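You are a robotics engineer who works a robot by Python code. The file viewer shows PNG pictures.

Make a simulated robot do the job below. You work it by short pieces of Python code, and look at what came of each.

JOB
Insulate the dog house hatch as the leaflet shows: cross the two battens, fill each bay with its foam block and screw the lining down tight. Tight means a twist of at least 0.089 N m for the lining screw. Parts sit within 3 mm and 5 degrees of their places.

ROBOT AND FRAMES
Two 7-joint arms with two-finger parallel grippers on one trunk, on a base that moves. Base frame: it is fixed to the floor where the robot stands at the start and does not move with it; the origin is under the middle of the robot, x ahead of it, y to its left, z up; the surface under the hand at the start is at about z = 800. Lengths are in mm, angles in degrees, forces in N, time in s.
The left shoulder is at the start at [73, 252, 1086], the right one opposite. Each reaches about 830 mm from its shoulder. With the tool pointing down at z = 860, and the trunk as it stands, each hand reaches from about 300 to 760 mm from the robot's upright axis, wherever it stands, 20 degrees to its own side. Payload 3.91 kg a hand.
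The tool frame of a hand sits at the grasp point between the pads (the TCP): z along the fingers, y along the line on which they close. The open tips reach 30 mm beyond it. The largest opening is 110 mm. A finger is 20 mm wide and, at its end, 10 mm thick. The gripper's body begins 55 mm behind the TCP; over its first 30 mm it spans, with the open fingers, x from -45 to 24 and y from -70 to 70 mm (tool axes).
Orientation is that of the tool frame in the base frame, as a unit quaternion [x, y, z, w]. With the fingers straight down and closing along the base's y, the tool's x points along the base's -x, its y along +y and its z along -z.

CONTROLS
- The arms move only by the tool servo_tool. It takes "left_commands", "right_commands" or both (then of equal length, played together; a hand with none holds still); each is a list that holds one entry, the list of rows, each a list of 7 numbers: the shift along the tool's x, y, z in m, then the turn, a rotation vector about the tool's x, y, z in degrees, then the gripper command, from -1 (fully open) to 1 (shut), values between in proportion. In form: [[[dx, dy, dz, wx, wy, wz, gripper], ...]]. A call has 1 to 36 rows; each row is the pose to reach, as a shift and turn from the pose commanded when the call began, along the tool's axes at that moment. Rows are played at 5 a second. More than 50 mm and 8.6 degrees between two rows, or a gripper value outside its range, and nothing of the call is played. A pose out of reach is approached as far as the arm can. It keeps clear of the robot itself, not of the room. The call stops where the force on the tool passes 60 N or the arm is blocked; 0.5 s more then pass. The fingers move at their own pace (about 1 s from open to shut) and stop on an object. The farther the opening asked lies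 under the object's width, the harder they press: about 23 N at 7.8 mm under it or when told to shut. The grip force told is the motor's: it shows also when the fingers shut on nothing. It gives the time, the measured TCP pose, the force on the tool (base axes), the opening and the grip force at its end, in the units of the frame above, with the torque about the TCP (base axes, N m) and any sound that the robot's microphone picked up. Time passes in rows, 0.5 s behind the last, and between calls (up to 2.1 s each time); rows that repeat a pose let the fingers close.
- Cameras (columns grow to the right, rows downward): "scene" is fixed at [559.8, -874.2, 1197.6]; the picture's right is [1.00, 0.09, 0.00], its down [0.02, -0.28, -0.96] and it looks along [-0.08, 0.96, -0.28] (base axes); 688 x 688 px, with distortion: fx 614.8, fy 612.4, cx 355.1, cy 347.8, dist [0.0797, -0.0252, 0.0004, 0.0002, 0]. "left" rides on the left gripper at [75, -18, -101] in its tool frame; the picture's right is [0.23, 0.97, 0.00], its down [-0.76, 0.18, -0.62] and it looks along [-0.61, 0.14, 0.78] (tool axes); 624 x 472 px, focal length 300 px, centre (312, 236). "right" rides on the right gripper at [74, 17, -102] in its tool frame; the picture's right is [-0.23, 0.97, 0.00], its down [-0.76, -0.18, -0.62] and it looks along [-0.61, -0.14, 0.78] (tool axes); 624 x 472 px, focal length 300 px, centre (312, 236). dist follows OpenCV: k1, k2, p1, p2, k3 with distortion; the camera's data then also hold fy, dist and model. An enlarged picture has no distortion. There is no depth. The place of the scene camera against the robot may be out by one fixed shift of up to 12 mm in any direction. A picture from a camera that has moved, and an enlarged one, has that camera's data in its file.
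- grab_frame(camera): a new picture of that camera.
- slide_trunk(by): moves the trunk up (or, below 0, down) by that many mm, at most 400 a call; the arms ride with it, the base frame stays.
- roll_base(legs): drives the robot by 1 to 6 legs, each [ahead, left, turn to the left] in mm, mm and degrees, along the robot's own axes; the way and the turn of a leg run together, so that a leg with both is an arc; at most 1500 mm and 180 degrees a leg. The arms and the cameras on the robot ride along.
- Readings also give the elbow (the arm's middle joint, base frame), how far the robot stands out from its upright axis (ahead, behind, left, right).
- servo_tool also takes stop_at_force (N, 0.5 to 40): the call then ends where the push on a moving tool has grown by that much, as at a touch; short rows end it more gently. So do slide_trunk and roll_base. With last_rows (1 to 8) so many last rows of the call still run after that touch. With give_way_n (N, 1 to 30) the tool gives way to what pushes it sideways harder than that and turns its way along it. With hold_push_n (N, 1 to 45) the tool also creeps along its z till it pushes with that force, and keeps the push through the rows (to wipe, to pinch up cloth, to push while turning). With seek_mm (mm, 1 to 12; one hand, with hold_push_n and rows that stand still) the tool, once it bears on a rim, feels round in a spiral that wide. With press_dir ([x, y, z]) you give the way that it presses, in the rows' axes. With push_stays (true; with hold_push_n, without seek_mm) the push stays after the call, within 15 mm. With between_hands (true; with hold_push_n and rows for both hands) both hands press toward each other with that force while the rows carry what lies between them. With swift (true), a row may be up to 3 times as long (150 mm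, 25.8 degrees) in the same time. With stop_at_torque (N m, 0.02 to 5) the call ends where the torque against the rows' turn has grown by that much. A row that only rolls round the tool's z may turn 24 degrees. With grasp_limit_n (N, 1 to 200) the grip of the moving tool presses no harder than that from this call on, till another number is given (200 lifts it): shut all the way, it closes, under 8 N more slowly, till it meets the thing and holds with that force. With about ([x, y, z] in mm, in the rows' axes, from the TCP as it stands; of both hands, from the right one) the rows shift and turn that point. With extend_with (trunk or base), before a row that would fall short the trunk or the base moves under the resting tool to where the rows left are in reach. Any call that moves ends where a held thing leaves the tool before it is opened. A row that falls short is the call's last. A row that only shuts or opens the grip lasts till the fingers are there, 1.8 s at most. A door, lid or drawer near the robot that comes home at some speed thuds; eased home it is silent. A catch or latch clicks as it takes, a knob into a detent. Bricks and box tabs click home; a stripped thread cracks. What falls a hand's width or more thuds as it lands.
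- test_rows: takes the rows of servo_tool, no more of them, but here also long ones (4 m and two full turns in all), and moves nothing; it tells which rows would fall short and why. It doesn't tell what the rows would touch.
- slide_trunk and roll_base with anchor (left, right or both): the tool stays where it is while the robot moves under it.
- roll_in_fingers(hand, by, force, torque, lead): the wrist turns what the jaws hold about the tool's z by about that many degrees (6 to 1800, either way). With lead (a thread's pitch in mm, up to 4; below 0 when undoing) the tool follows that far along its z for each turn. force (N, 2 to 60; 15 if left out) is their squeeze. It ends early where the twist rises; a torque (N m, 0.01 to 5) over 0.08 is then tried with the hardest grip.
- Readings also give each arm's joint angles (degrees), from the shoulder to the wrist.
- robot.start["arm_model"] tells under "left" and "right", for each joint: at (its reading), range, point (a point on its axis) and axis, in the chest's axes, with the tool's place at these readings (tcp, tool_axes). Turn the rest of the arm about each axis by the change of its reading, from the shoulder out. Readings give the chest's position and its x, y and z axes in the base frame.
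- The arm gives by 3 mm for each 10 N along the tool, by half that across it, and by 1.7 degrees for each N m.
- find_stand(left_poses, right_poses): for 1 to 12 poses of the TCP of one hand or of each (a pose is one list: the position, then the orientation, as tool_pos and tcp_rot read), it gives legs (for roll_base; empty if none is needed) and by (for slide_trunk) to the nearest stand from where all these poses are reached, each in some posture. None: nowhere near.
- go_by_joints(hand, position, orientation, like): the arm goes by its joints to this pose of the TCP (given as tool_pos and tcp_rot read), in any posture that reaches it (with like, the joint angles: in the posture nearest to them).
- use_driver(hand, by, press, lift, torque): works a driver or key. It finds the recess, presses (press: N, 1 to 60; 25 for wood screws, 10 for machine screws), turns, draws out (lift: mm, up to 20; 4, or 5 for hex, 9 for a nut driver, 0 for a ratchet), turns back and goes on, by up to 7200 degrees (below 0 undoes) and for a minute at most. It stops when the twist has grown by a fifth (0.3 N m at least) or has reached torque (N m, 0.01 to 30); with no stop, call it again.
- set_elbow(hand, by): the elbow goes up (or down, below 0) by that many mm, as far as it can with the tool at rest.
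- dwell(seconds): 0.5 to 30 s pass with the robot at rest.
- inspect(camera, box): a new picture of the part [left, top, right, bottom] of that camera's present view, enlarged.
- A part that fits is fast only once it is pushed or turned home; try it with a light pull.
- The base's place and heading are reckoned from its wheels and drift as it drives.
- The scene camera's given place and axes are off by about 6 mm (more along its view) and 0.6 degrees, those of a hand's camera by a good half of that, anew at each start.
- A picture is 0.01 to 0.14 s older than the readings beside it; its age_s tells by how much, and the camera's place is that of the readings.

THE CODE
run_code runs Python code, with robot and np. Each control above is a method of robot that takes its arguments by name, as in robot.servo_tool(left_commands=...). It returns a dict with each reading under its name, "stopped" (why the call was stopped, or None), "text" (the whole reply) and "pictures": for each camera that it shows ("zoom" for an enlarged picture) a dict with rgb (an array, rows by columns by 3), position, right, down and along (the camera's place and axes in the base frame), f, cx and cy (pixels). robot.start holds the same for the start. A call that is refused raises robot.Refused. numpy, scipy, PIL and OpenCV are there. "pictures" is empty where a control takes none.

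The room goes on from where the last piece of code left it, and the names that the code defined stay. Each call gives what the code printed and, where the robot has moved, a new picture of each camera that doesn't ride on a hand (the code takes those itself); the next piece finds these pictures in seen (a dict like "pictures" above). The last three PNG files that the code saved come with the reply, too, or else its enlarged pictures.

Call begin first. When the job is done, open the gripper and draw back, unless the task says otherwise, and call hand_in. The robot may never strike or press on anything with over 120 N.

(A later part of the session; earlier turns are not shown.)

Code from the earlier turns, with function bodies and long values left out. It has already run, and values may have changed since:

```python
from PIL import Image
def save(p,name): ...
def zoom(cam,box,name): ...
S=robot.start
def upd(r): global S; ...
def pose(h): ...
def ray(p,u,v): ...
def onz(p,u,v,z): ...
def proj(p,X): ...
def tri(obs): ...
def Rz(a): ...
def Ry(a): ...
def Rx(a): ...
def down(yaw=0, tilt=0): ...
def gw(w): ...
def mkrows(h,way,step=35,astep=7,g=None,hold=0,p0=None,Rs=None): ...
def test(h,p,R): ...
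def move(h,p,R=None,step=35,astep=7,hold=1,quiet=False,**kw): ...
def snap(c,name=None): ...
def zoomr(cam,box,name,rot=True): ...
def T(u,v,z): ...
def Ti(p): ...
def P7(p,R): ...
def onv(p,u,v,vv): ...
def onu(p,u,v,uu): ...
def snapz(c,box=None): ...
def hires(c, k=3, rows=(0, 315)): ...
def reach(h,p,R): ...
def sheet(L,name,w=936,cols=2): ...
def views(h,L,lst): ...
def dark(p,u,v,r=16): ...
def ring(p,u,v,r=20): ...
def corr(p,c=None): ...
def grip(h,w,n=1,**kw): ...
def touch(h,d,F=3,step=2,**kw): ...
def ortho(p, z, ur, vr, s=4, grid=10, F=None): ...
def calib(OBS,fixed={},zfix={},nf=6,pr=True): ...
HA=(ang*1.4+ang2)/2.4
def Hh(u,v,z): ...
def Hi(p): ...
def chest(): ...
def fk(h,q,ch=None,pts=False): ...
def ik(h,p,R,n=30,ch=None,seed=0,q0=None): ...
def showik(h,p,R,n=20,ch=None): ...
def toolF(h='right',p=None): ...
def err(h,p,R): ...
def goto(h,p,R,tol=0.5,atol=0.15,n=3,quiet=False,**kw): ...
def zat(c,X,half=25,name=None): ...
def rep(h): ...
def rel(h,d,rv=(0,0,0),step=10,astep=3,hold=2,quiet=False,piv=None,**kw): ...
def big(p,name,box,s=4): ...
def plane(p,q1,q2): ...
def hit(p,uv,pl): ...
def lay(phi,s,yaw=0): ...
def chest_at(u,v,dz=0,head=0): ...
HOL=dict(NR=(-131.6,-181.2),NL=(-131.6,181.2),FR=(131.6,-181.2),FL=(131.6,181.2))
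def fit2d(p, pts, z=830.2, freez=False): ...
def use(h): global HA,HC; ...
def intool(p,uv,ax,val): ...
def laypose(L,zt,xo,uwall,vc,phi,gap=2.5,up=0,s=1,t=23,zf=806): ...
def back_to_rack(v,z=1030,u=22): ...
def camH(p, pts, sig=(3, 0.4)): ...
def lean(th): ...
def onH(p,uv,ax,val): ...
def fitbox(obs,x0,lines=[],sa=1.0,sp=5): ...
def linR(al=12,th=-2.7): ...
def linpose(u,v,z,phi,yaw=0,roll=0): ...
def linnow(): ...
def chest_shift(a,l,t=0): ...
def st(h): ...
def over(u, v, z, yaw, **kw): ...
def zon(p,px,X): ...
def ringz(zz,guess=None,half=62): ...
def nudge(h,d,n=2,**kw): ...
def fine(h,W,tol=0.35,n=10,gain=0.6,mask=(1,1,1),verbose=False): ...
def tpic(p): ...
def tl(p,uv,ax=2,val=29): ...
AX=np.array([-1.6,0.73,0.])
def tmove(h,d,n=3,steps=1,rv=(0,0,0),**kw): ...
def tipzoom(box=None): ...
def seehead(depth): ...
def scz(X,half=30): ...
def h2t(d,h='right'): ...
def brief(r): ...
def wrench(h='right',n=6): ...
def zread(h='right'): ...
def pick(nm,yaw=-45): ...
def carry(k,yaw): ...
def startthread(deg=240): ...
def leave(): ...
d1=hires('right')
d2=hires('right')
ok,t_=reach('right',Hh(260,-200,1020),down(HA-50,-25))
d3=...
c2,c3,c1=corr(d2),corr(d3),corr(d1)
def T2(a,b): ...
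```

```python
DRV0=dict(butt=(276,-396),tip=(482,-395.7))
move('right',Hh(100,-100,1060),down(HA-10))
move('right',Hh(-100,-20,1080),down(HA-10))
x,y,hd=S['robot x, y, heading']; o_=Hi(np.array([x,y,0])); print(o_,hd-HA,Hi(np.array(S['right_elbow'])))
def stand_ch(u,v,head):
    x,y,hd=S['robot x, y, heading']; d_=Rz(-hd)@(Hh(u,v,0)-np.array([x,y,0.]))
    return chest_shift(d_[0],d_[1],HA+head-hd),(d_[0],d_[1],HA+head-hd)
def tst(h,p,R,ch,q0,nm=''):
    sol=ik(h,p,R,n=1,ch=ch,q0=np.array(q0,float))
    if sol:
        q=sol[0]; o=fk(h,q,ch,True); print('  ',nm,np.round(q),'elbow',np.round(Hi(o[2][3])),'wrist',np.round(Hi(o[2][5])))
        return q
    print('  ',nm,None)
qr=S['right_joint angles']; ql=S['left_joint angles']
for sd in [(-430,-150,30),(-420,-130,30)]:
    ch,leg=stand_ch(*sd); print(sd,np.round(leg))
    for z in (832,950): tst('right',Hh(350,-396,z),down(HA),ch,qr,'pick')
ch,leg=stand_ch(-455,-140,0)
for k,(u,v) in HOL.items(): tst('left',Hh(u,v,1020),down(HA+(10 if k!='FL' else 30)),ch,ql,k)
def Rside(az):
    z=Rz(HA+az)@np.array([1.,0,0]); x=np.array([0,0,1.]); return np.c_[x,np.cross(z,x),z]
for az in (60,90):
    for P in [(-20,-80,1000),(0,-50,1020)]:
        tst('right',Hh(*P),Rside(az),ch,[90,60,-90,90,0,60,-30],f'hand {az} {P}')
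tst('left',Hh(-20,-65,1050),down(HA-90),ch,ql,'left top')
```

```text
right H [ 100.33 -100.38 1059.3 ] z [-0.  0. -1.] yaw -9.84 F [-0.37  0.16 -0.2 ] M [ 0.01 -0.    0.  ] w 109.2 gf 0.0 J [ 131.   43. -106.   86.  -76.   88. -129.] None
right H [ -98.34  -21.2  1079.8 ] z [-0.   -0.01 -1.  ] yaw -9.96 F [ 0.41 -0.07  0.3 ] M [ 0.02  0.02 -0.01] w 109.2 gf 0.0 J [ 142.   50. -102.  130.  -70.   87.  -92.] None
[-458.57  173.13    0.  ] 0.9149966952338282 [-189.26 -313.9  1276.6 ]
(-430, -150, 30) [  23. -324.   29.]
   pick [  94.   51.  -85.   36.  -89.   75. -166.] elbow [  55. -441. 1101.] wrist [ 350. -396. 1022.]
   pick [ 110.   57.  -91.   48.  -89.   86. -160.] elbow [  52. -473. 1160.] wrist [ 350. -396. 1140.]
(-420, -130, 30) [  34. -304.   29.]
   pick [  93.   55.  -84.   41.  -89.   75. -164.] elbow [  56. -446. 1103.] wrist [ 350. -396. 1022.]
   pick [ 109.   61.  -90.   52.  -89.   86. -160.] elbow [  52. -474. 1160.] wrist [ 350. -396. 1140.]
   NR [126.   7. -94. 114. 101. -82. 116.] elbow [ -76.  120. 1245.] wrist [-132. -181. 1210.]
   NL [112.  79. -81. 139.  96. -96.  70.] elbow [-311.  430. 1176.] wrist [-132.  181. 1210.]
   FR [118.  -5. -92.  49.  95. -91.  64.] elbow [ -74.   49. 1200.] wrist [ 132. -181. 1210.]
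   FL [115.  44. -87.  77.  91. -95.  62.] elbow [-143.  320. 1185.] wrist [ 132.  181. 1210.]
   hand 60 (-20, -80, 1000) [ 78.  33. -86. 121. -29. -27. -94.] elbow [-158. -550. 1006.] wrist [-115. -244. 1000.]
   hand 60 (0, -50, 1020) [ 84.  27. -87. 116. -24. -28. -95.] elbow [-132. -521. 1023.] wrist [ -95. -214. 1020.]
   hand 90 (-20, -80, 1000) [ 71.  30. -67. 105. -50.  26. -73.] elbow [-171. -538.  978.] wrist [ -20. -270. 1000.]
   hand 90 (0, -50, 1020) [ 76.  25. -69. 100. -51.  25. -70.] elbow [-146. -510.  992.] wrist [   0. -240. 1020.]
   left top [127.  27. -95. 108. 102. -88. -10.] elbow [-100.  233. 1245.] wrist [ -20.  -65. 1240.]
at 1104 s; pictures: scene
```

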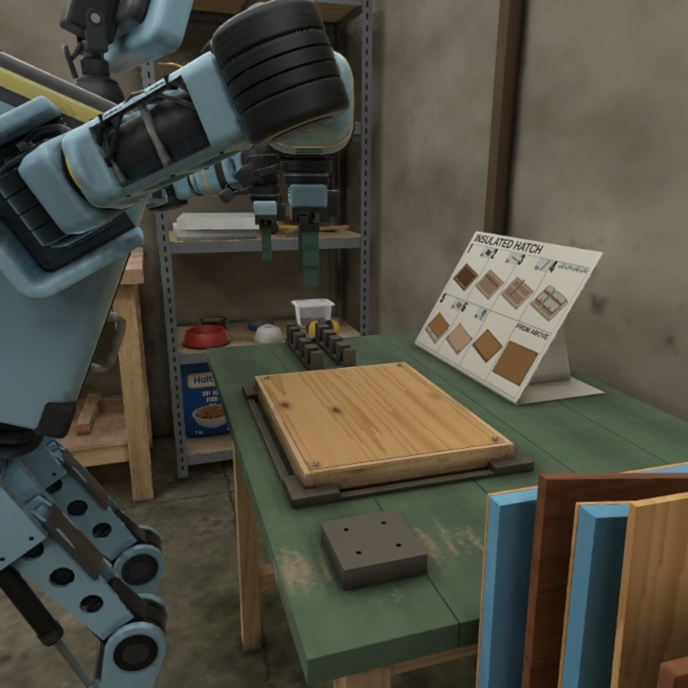

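```python
ch,leg=stand_ch(-422,-135,30); print(leg)
r=robot.roll_base(legs=[[0,float(leg[1]),0],[float(leg[0]),0,0],[0,0,float(leg[2])]]); upd(r); print(r['stopped'], r['robot x, y, heading'])
rep('right'); rep('left')
x,y,hd=S['robot x, y, heading']; print(Hi(np.array([x,y,0])),hd-HA,Hi(np.array(S['right_elbow'])))
```

```text
(np.float64(31.641977923080987), np.float64(-308.6742423606475), np.float64(29.085003304766172))
None [174.6, -226.4, 52.7]
right H [ -15.99 -134.15 1080.8 ] z [ 0. -0. -1.] yaw 18.30 F [ 0.01 -0.22 -0.6 ] M [-0.01 -0.01  0.01] w 109.2 gf 0.0 J [ 142.   50. -102.  130.  -70.   87.  -91.] None
left H [-243.73  345.   1034.1 ] z [-0.    0.01 -1.  ] yaw 19.64 F [ 0.96 -0.3   0.1 ] M [0.02 0.   0.  ] w 10.9 gf 0.1 J [  99.   70.  -64.  124.   93. -103.   44.] None
[-424.74 -136.57    0.  ] 29.41499669523383 [  46.23 -435.82 1280.3 ]
at 1109 s; pictures: scene
```

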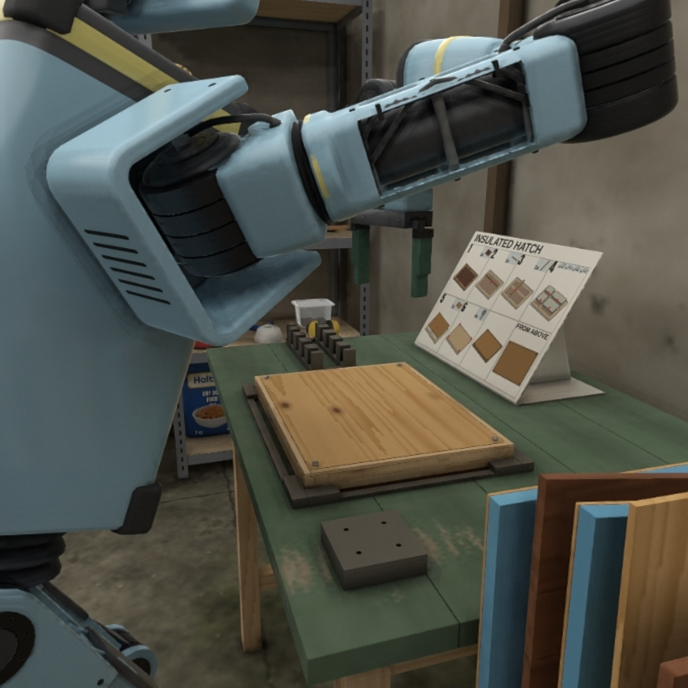

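```python
use('right')
move('right',Hh(150,-260,1040),down(HA+5))
ok,t_=reach('right',Hh(310,-385,1000),down(HA+5)); print(ok,t_)
move('right',Hh(310,-385,1000),down(HA+5),hold=2); print(Hi(np.array(S['right_elbow'])))
d4=hires('right'); save(d4,'d4.png')
```

```text
right H [ 147.9  -260.53 1037.8 ] z [-0.  0. -1.] yaw 5.20 F [ 0.16  0.37 -0.6 ] M [ 0.    0.   -0.02] w 109.2 gf 0.0 J [ 134.   72. -106.  111.  -82.   91. -117.] None
True every row is in reach
right H [ 311.14 -381.84 1004.5 ] z [ 0.01 -0.   -1.  ] yaw 4.73 F [-0.45 -0.03  0.  ] M [ 0.01 -0.06 -0.01] w 109.2 gf 0.1 J [ 126.   66. -108.   67.  -83.   87. -155.] None
[  28.14 -507.94 1203.4 ]
at 1113 s; pictures: scene, d4.png
```

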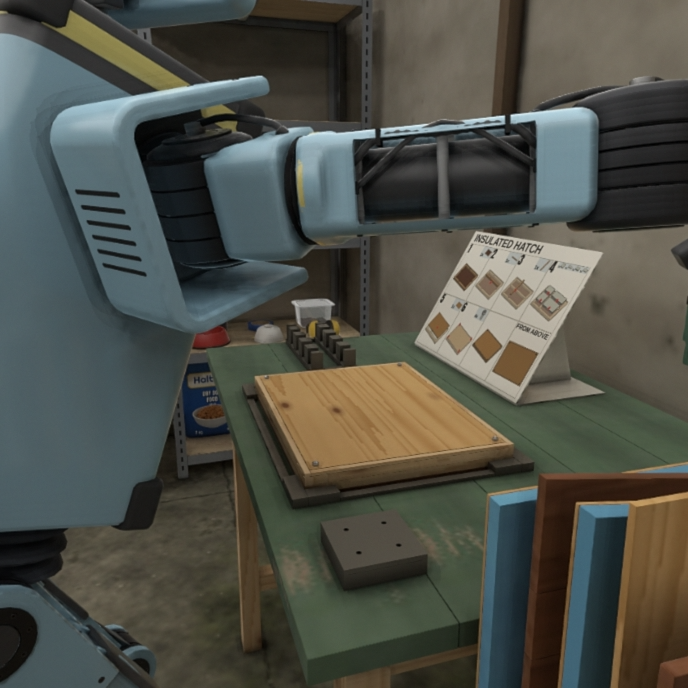

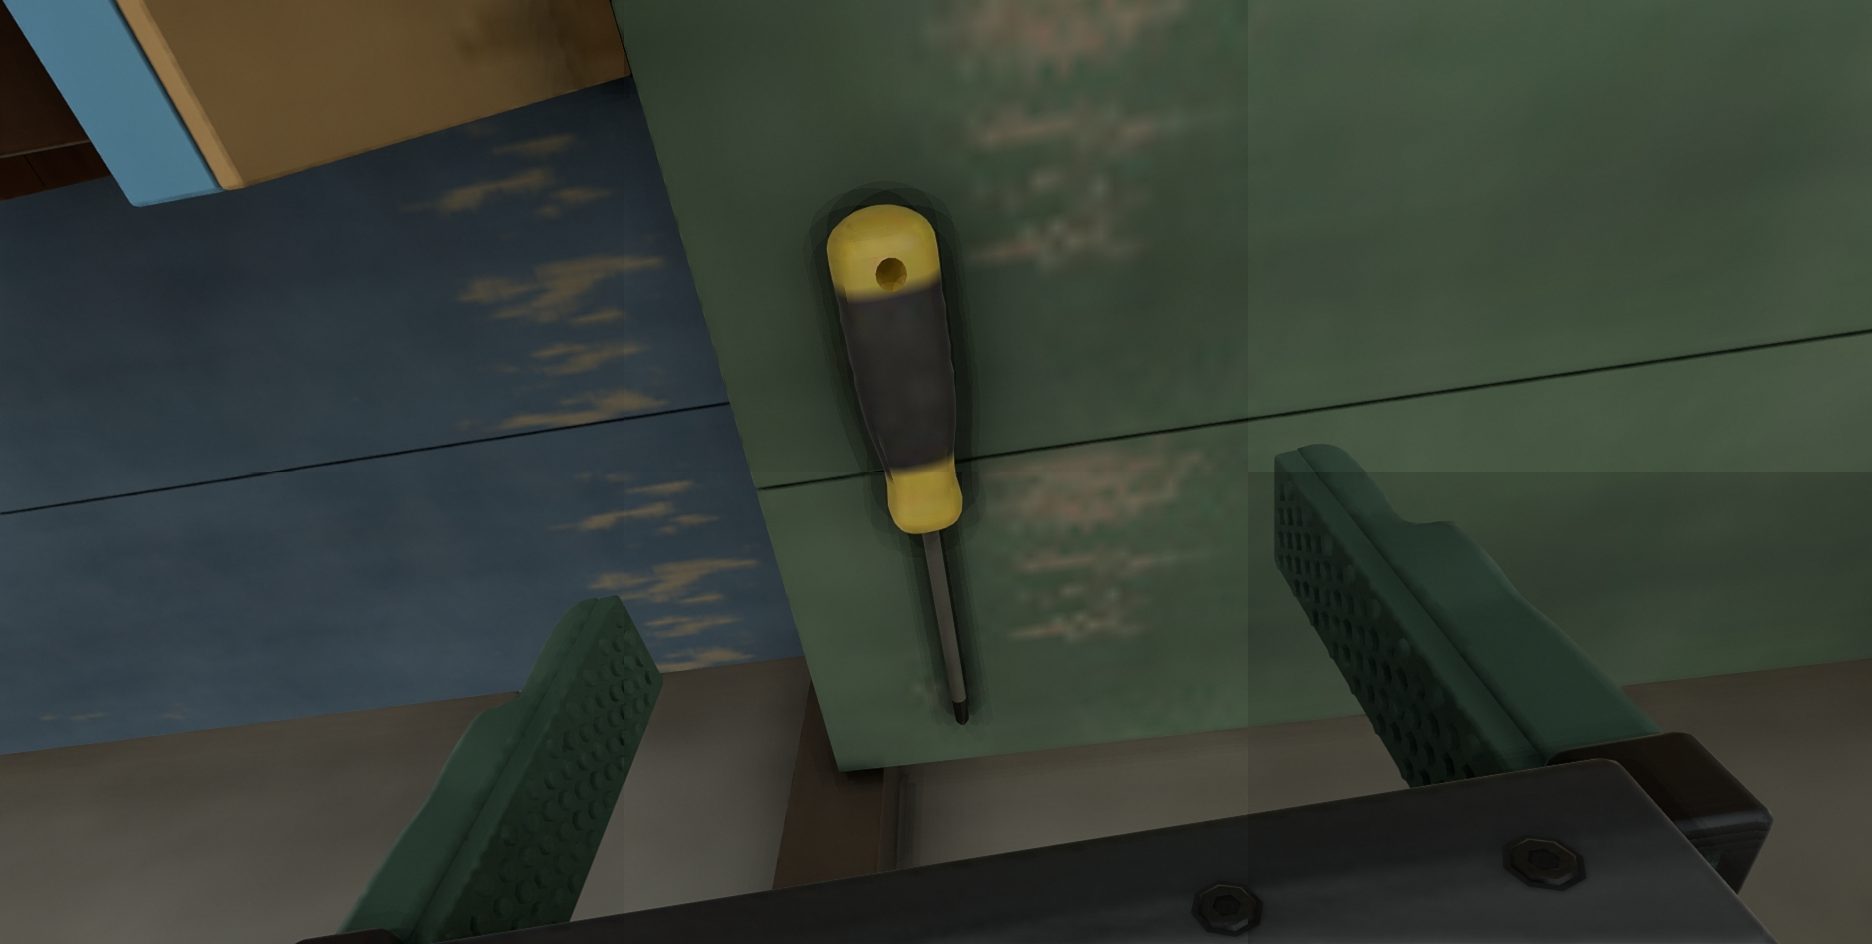

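```python
c4=corr(d4)
for nm,px,z in [('butt',(878,205),816),('hole',(891,274),834),('tip',(963,724),805),('root',(930,533),812),('corner',(840,772),800),('edge',(757,489),800),('edge2',(610,0),800)]:
    print(nm,Hi(onz(c4,*px,z)))
im=ortho(d4,815,(260,500),(-440,-350),s=5,grid=10)
print(type(im))
(im if hasattr(im,'save') else Image.fromarray(im)).save('o.png')
```

```text
butt [ 279.29 -395.9   816.  ]
hole [ 294.27 -393.94  834.  ]
tip [ 486.29 -398.39  805.  ]
root [ 388.13 -397.68  812.  ]
corner [ 511.06 -460.04  800.  ]
edge [ 366.89 -459.75  800.  ]
edge2 [ 221.97 -460.42  800.  ]
<class 'numpy.ndarray'>
at 1113 s; pictures: o.png
```

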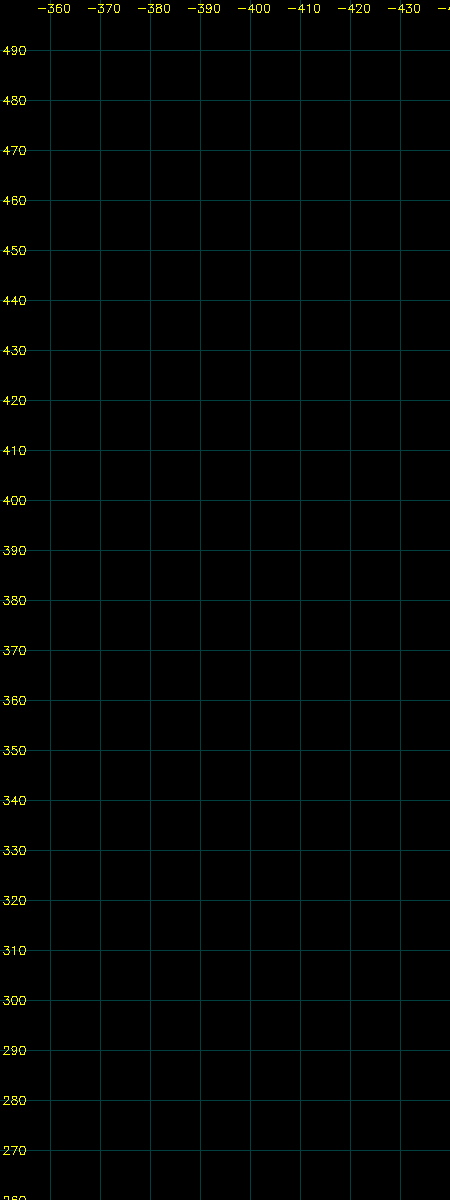

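```python
im=ortho(c4,815,(260,500),(-440,-350),s=5,grid=10,F=Hh)
Image.fromarray(im).save('o.png')
```

```text
at 1113 s; pictures: o.png
```

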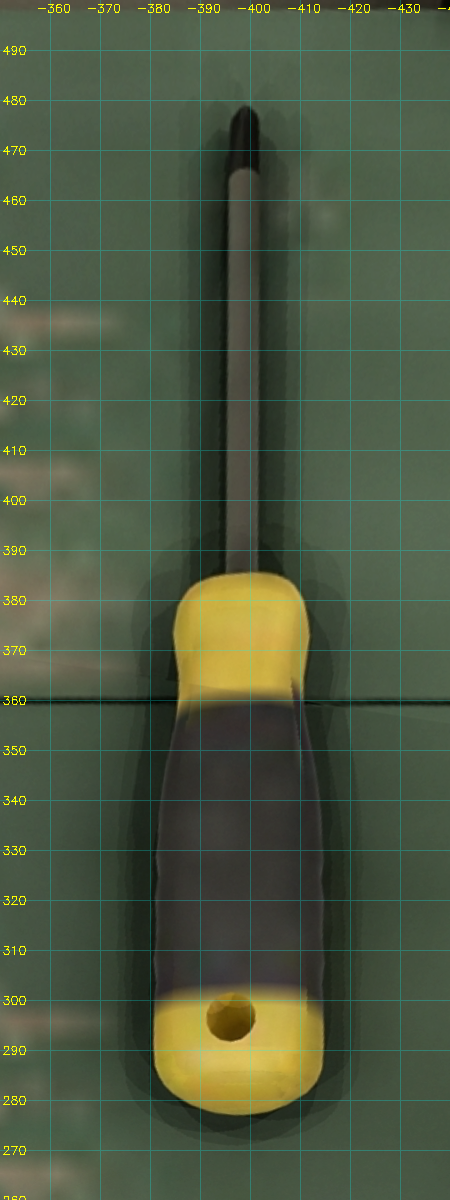

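```python
grip('right',46,n=1)
tmove('right',[0,0,0],rv=(0,0,185),steps=9,n=1)
RP=down(HA+180)
ok,t_=reach('right',Hh(365,-398,832),RP); print(ok,t_)
move('right',Hh(365,-398,950),RP,quiet=True)
move('right',Hh(365,-398,885),RP,hold=3,step=20); print(Hi(np.array(S['right_elbow'])))
d5=hires('right'); save(d5,'d5.png')
```

```text
right H [ 310.56 -381.92 1004.5 ] z [ 0.01 -0.01 -1.  ] yaw 4.73 F [-0.63  0.05  0.2 ] M [-0.02 -0.01 -0.01] w 45.5 gf 0.1 J [ 126.   66. -108.   68.  -83.   87. -155.] None
True every row is in reach
right H [ 368.39 -399.08  886.1 ] z [ 0.  0. -1.] yaw 179.78 F [ 0.26  0.1  -0.4 ] M [-0.01 -0.01 -0.03] w 45.5 gf 0.1 J [ 106.   50. -108.   31.  -72.   75.    9.] None
[  66.62 -421.84 1143.3 ]
at 1119 s; pictures: scene, d5.png
```

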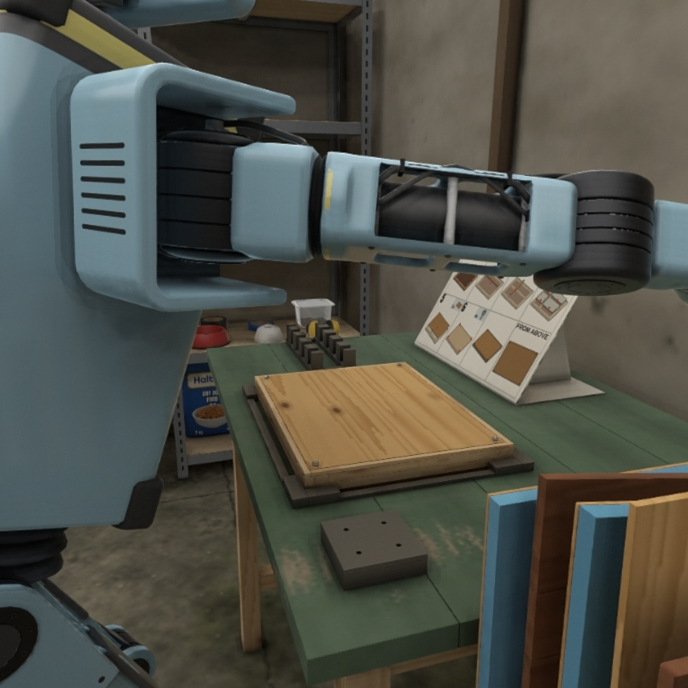

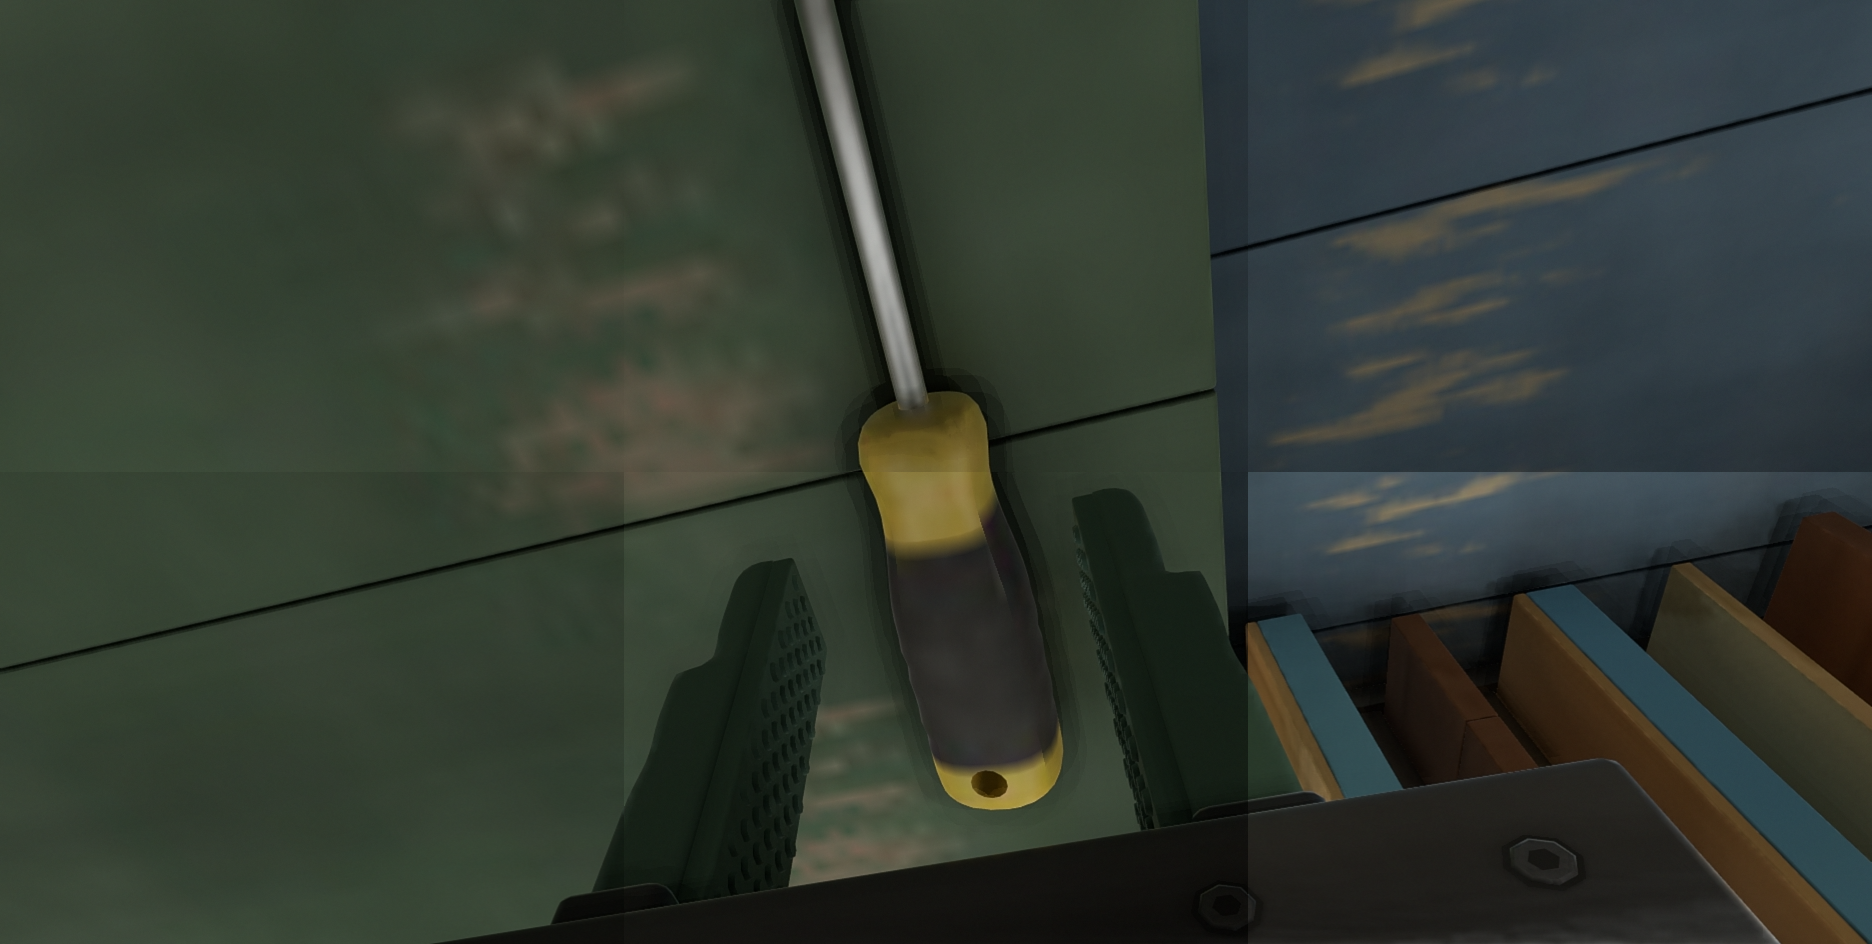

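```python
for nm,px,dz in [('root',(912,405),74),('shaft',(815,0),78),('colL',(859,445),73),('colR',(988,425),73),('fatL',(920,720),69),('fatR',(1058,715),69),('hole',(989,784),52)]:
    print(nm,tl(d5,px,2,dz)-AX)
```

```text
root [14.83 -2.68 74.  ]
shaft [81.26 -1.96 78.  ]
colL [  9.62 -15.39  73.  ]
colR [ 7.57 11.57 73.  ]
fatL [-61.5  -20.12  69.  ]
fatR [-67.88  14.05  69.  ]
hole [-71.4   -5.05  52.  ]
at 1119 s; pictures: none, as the robot has not moved
```

```python
tmove('right',[0.5,-2.4,30],steps=3,n=1,rv=(0,0,0.4))
r=tmove('right',[0,0,24],steps=10,n=2,stop_at_force=4); rep('right')
PICK=pose('right'); PICKJ=S['right_joint angles']; PICKB=S['robot x, y, heading']
p1=snapz('right')
grip('right',32,n=1); grip('right',-1,n=3)
p2=snapz('right')
r=tmove('right',[0,0,-15],steps=5,n=2); rep('right')
print(wrench(n=3))
p3=snapz('right')
sheet([p1,p2,p3],'o.png',w=624,cols=3)
```

```text
right H [ 367.61 -397.11  831.7 ] z [ 0.  0. -1.] yaw 179.31 F [-0.04 -0.09  0.  ] M [0.   0.01 0.02] w 45.5 gf 0.0 J [  98.   41. -108.   14.  -66.   73.    1.] None
right H [ 367.83 -396.33  832.7 ] z [ 0.  0. -1.] yaw 179.31 F [ 1.05 -1.1   0.9 ] M [-0.02  0.02  0.02] w 31.7 gf 0.0 J [  98.   41. -108.   14.  -66.   73.    2.] None
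right H [ 367.79 -396.42  832.6 ] z [ 0.  0. -1.] yaw 179.31 F [-0.01  0.22 -0.7 ] M [-0.01 -0.01  0.  ] w 26.7 gf 23.5 J [  98.   41. -108.   14.  -66.   73.    2.] None
right H [ 367.44 -396.49  848.  ] z [ 0.  0. -1.] yaw 179.31 F [-0.78 -1.3  -0.8 ] M [-0.01  0.02  0.03] w 26.7 gf 22.7 J [ 102.   45. -109.   23.  -68.   72.    6.] None
(array([-0.14,  0.12, -0.98]), array([0.02, 0.01, 0.  ]), array([0.01, 0.01, 0.03]))
at 1127 s; pictures: scene, o.png
```

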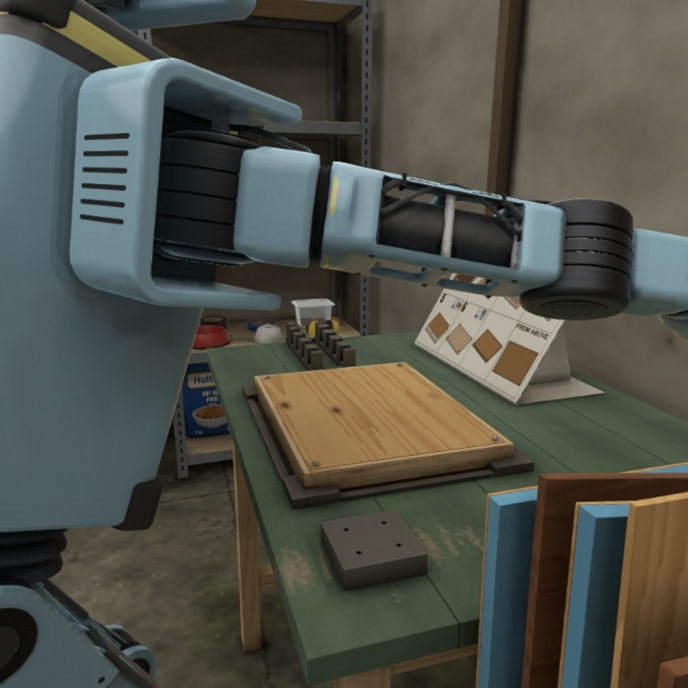

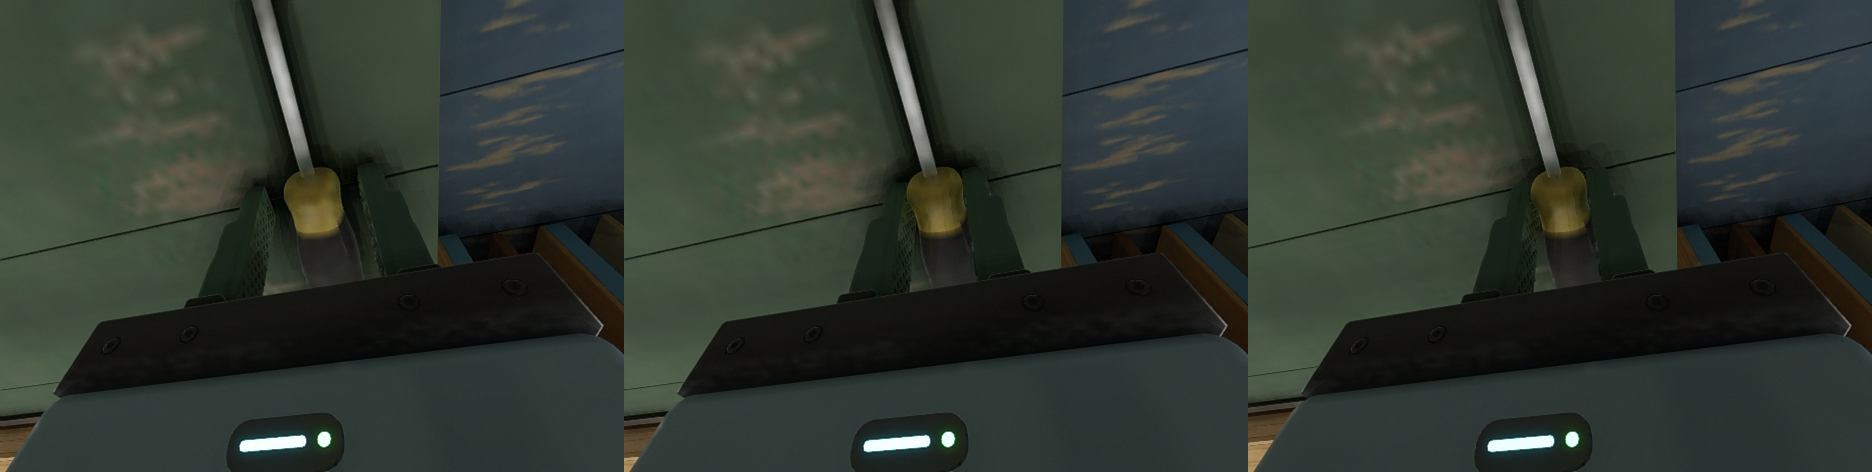

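```python
move('right',Hh(360,-392,1030),RP,step=30,quiet=True)
move('right',Hh(200,-250,1030),RP,quiet=True)
move('right',Hh(60,-60,1020),down(HA+180+10))
ch,leg=stand_ch(-455,-140,0); print(leg)
r=robot.roll_base(legs=[[float(leg[0]),float(leg[1]),0],[0,0,float(leg[2])]]); upd(r); print(r['stopped'], r['robot x, y, heading'])
rep('right'); rep('left')
x,y,hd=S['robot x, y, heading']; print(Hi(np.array([x,y,0])),hd-HA,Hi(np.array(S['right_elbow'])))
p3=snapz('right'); save(p3,'o.png')
```

```text
right H [  57.95  -58.74 1020.2 ] z [ 0.  0. -1.] yaw -169.82 F [ 0.5  -0.11 -0.6 ] M [ 0.02 -0.03  0.03] w 26.7 gf 23.4 J [ 132.   39. -108.  110.  -78.   79.   87.] None
(np.float64(-28.027990866131926), np.float64(12.014249375494398), np.float64(-29.41499669523383))
None [151.4, -243.5, 23.5]
right H [   4.8  -306.18 1019.5 ] z [ 0.  0. -1.] yaw 161.30 F [1.05 0.42 0.  ] M [ 0.02 -0.02  0.01] w 26.7 gf 22.9 J [ 132.   39. -108.  110.  -78.   79.   87.] None
left H [ -61.49  194.72 1034.  ] z [ 0.    0.01 -1.  ] yaw -9.15 F [-0.5   0.87 -0.6 ] M [-0.04 -0.04 -0.01] w 10.9 gf 0.0 J [  98.   70.  -64.  124.   92. -103.   44.] None
[-452.81 -143.1     0.  ] 0.21499669523382892 [-134.24 -578.17 1261.1 ]
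at 1135 s; pictures: scene, o.png
```

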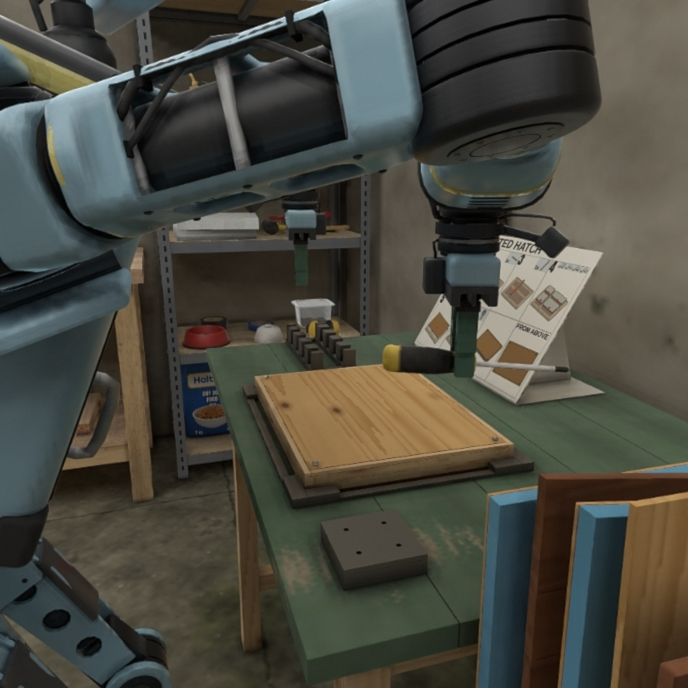

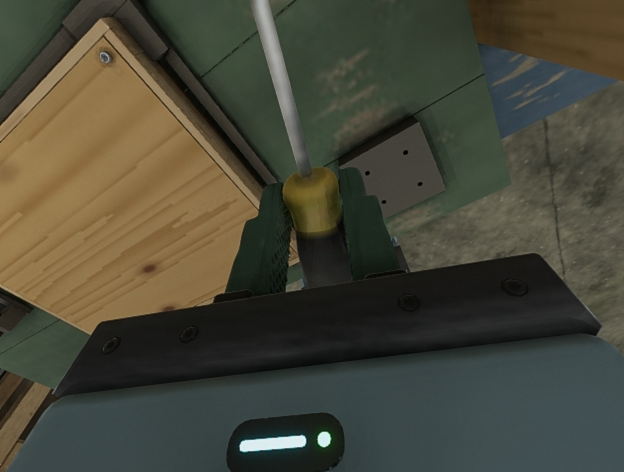

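```python
zs=snapz('scene',[375,260,585,470]); save(zs,'o.png'); ZSD=zs; PRD=pose('right')
ch=chest(); ql=S['left_joint angles']; qr=S['right_joint angles']
def Rleft(az,pitch=3.9,up=1):
    z=Rz(HA+az)@np.array([np.cos(np.radians(pitch)),0,-np.sin(np.radians(pitch))]); x=up*np.cross([0,0,1.],z); x/=np.linalg.norm(x); return np.c_[x,np.cross(z,x),z]
for az in (-20,-35,-50):
  for P in [(40,-60,965),(60,-30,965)]:
    print(az,P)
    Rl=Rleft(az); PL=Hh(*P); PR=PL+Rl[:,2]*55+np.array([0,0,18])
    tst('left',PL,Rl,ch,[96,41,-103,124,-21,-74,12],'L'); tst('left',PL-Rl[:,2]*90,Rl,ch,[96,41,-103,124,-21,-74,12],'Lpre')
    tst('right',PR,down(HA+180+az),ch,qr,'R')
```

```text
-20 (40, -60, 965)
   L [ 76.  41. -90. 125. -34. -65.   2.] elbow [-189.  307. 1015.] wrist [-138.    5.  978.]
   Lpre [ 60.  49. -84. 140. -42. -67.  -5.] elbow [-258.  342.  987.] wrist [-222.   36.  984.]
   R [116.  -4. -98.  60. -83.  85.  84.] elbow [ -70. -341. 1194.] wrist [  92.  -79. 1169.]
-20 (60, -30, 965)
   L [ 78.  46. -91. 124. -34. -60.   6.] elbow [-196.  328. 1034.] wrist [-118.   35.  978.]
   Lpre [ 59.  55. -80. 139. -41. -61.  -2.] elbow [-273.  365. 1007.] wrist [-202.   66.  984.]
   R [114. -13. -96.  43. -84.  87.  77.] elbow [ -82. -289. 1183.] wrist [ 112.  -49. 1169.]
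-35 (40, -60, 965)
   L [ 79.  48. -91. 124. -37. -43.   9.] elbow [-203.  338. 1040.] wrist [-115.   49.  978.]
   Lpre [ 66.  62. -85. 137. -44. -42.   7.] elbow [-278.  389. 1045.] wrist [-189.  100.  984.]
   R [117.  -1. -99.  65. -82.  84. 101.] elbow [ -68. -358. 1197.] wrist [  85.  -92. 1169.]
-35 (60, -30, 965)
   L [ 79.  52. -89. 121. -39. -37.  13.] elbow [-215.  354. 1051.] wrist [-95.  79. 978.]
   Lpre [ 64.  66. -79. 134. -46. -35.  13.] elbow [-295.  402. 1058.] wrist [-169.  130.  984.]
   R [115.  -9. -97.  51. -84.  86.  95.] elbow [ -76. -311. 1187.] wrist [ 105.  -62. 1169.]
-50 (40, -60, 965)
   L [ 73.  51. -81. 118. -44. -17.  14.] elbow [-225.  353. 1035.] wrist [-82.  85. 978.]
   Lpre [ 68.  68. -80. 129. -68. -16.  37.] elbow [-293.  406. 1072.] wrist [-139.  154.  984.]
   R [118.   2. -99.  70. -82.  83. 118.] elbow [ -67. -374. 1202.] wrist [  75. -102. 1169.]
-50 (60, -30, 965)
   L [ 75.  54. -81. 115. -59. -12.  32.] elbow [-231.  364. 1047.] wrist [-62. 115. 978.]
   Lpre [ 66.  70. -76. 124. -91. -13.  62.] elbow [-304.  412. 1079.] wrist [-119.  184.  984.]
   R [116.  -5. -98.  57. -83.  85. 113.] elbow [ -72. -331. 1192.] wrist [  95.  -72. 1169.]
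at 1135 s; pictures: o.png
```

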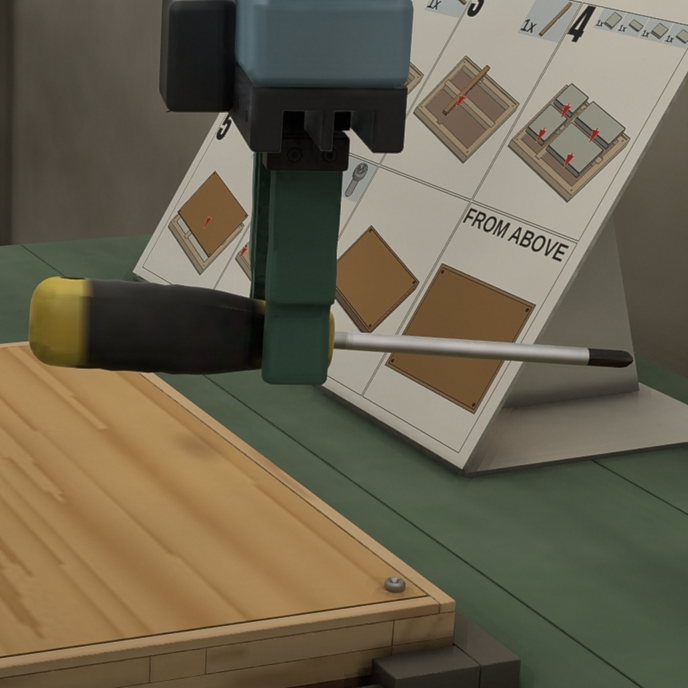

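```python
def scn_tool(zs,px,P,ax,val):
    o,d=ray(zs,*px); p,R=P; o=R.T@(o-p); d=R.T@d; return o+d*(val-o[ax])/d[ax]
o,d=ray(ZSD,294,384); side=np.sign((PRD[1].T@(o-PRD[0]))[1]); print(side)
for nm,px,yy in [('fingertip',(294,384),side*22),('fL',(263,360),side*22),('fR',(328,360),side*22),('butt',(29,321),0),('fat top',(110,280),0),('fat bot',(110,369),0),('root',(336,340),0),('s2',(588,356),0),('tip',(633,359),0)]:
    print(nm,scn_tool(ZSD,px,PRD,1,yy))
```

```text
1.0
fingertip [-15.43  22.    38.  ]
fL [-26.06  22.    29.66]
fR [-4.63 22.   29.62]
butt [-102.55    0.     23.11]
fat top [-75.38   0.     8.57]
fat bot [-74.63   0.    40.24]
root [ 2.04  0.   29.69]
s2 [88.19 -0.   35.25]
tip [103.61   0.    36.29]
at 1135 s; pictures: none, as the robot has not moved
```

```python
use('right')
RH=down(HA+150); PRH=Hh(95,-76,982)
move('right',Hh(95,-76,1020),RH,quiet=True); move('right',PRH,RH,hold=2)
sl=np.radians(3.67)
def left_target(back=0):
    p,R=PRH,RH
    z=R@np.array([np.cos(sl),0,np.sin(sl)]); y=R@np.array([np.sin(sl),0,-np.cos(sl)]); x=np.cross(y,z)
    return p+R@np.array([-52,0,16.6])-z*back, np.c_[x,y,z]
PL,RL=left_target(95); print(Hi(PL),RL)
grip('left',58,n=1)
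mid=PL+Rz(HA)@np.array([10,70,30.])
ok,t_=reach('left',mid,RL); print(ok,t_)
if ok:
    move('left',mid,RL)
    ok,t_=reach('left',PL,RL); print(ok,t_)
    if ok: move('left',PL,RL,hold=3,step=20)
pl=hires('left'); save(pl,'l.png')
```

```text
right H [ 95.25 -76.53 983.2 ] z [ 0.  0. -1.] yaw 149.72 F [-1.21 -0.02 -0.3 ] M [-0.    0.02 -0.01] w 26.7 gf 23.1 J [ 121.   -6. -106.   58.  -74.   80.   92.] None
[-32.14  -2.6  971.48] [[ 0.12  0.06  0.99]
 [ 0.99 -0.01 -0.12]
 [ 0.    1.   -0.06]]
left H [ -60.17  192.74 1033.6 ] z [ 0.    0.01 -1.  ] yaw -9.26 F [ 0.7  -0.41  0.5 ] M [-0.01 -0.02  0.01] w 57.5 gf 0.1 J [  98.   70.  -64.  124.   92. -103.   44.] None
False left hand would fall short: row 6, 7, 8, 9, 10, 11, 12, 13, 14, 15, 16 (row 6: joint 4 at its end (1 is at the shoulder); short by 5.0 mm and 5.0 degrees; another posture of the arm reaches the last pose; with extend_with the robot looks for a place from which the rows are in reach)
at 1139 s; pictures: scene, l.png
```

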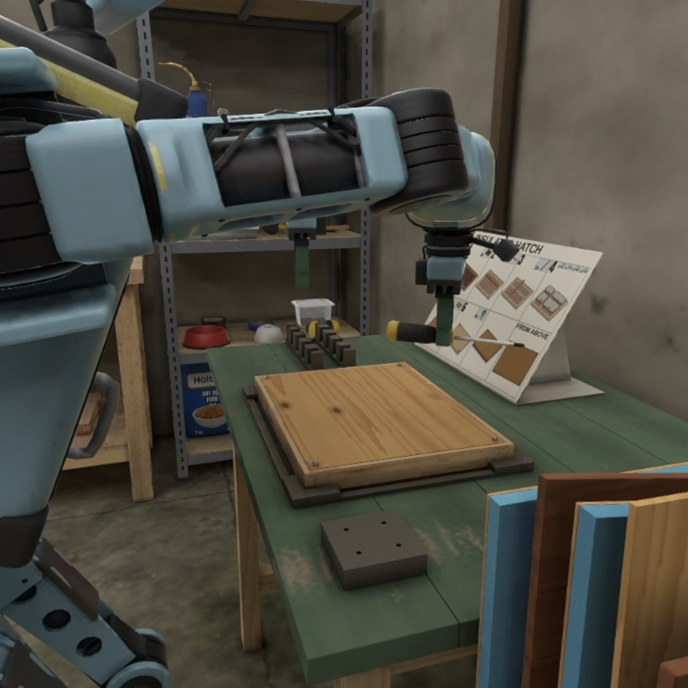

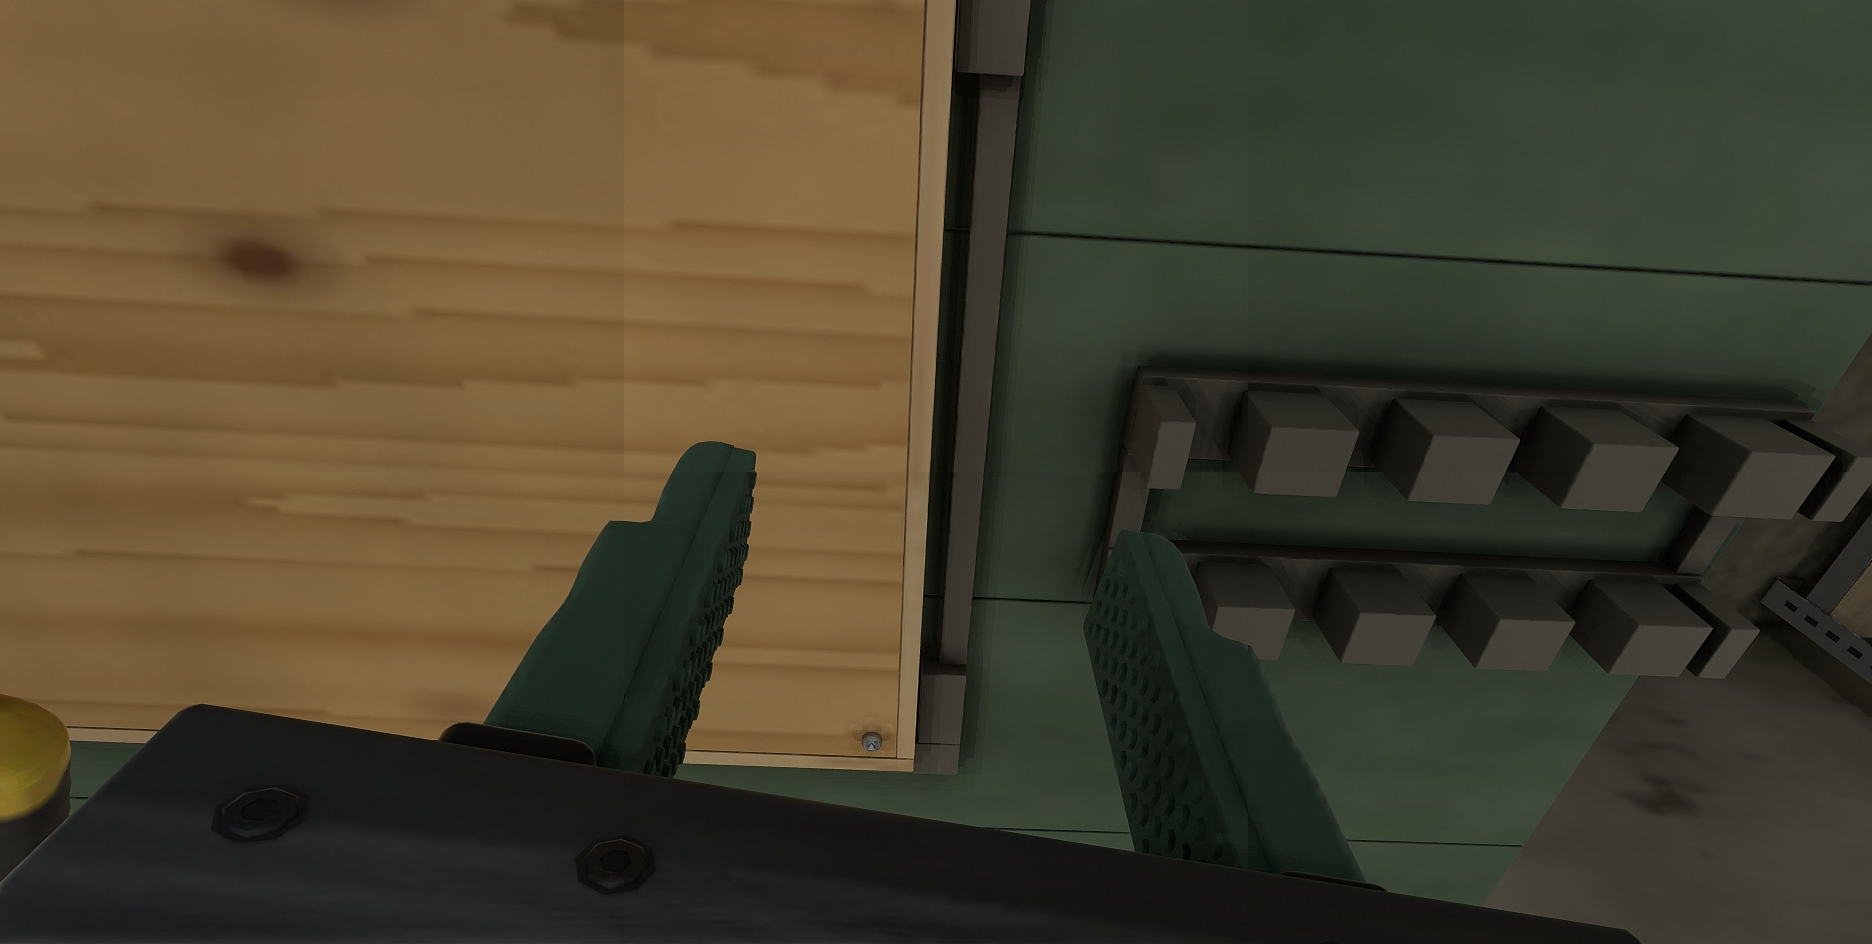

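```python
def lt(back):
    p,R=left_target(back); return p+np.array([-1.5,3.1,0]), Rz(1.0)@R
PL,RL=lt(95)
for P,R_ in [(Hh(70,150,1020),down(HA-10)),(Hh(90,110,1000),RL),(PL+np.array([0,0,0]),RL)]:
    ok,t_=reach('left',P,R_); print(ok,t_)
    if not ok: break
    move('left',P,R_,hold=2,step=25)
pl=hires('left'); save(pl,'l.png')
```

```text
True every row is in reach
left H [  68.22  152.07 1020.4 ] z [ 0.    0.01 -1.  ] yaw -9.73 F [-0.04 -0.09 -0.7 ] M [ 0.   -0.02 -0.04] w 57.5 gf 0.0 J [ 102.   48.  -68.   95.   84. -104.   35.] None
True every row is in reach
left H [ 90.83 110.01 998.9 ] z [ 0.87 -0.49 -0.06] yaw -119.23 F [ 0.71 -0.63  0.2 ] M [-0.01 -0.01  0.01] w 57.5 gf 0.0 J [ 69.  68. -70. 118. -44. -21.  23.] None
True every row is in reach
left H [-34.25  -0.01 973.4 ] z [ 0.87 -0.49 -0.06] yaw -119.08 F [-0.97 -0.23 -0.4 ] M [-0.   -0.01  0.02] w 57.5 gf 0.0 J [ 62.  60. -82. 139. -43. -49.   4.] None
at 1147 s; pictures: scene, l.png
```

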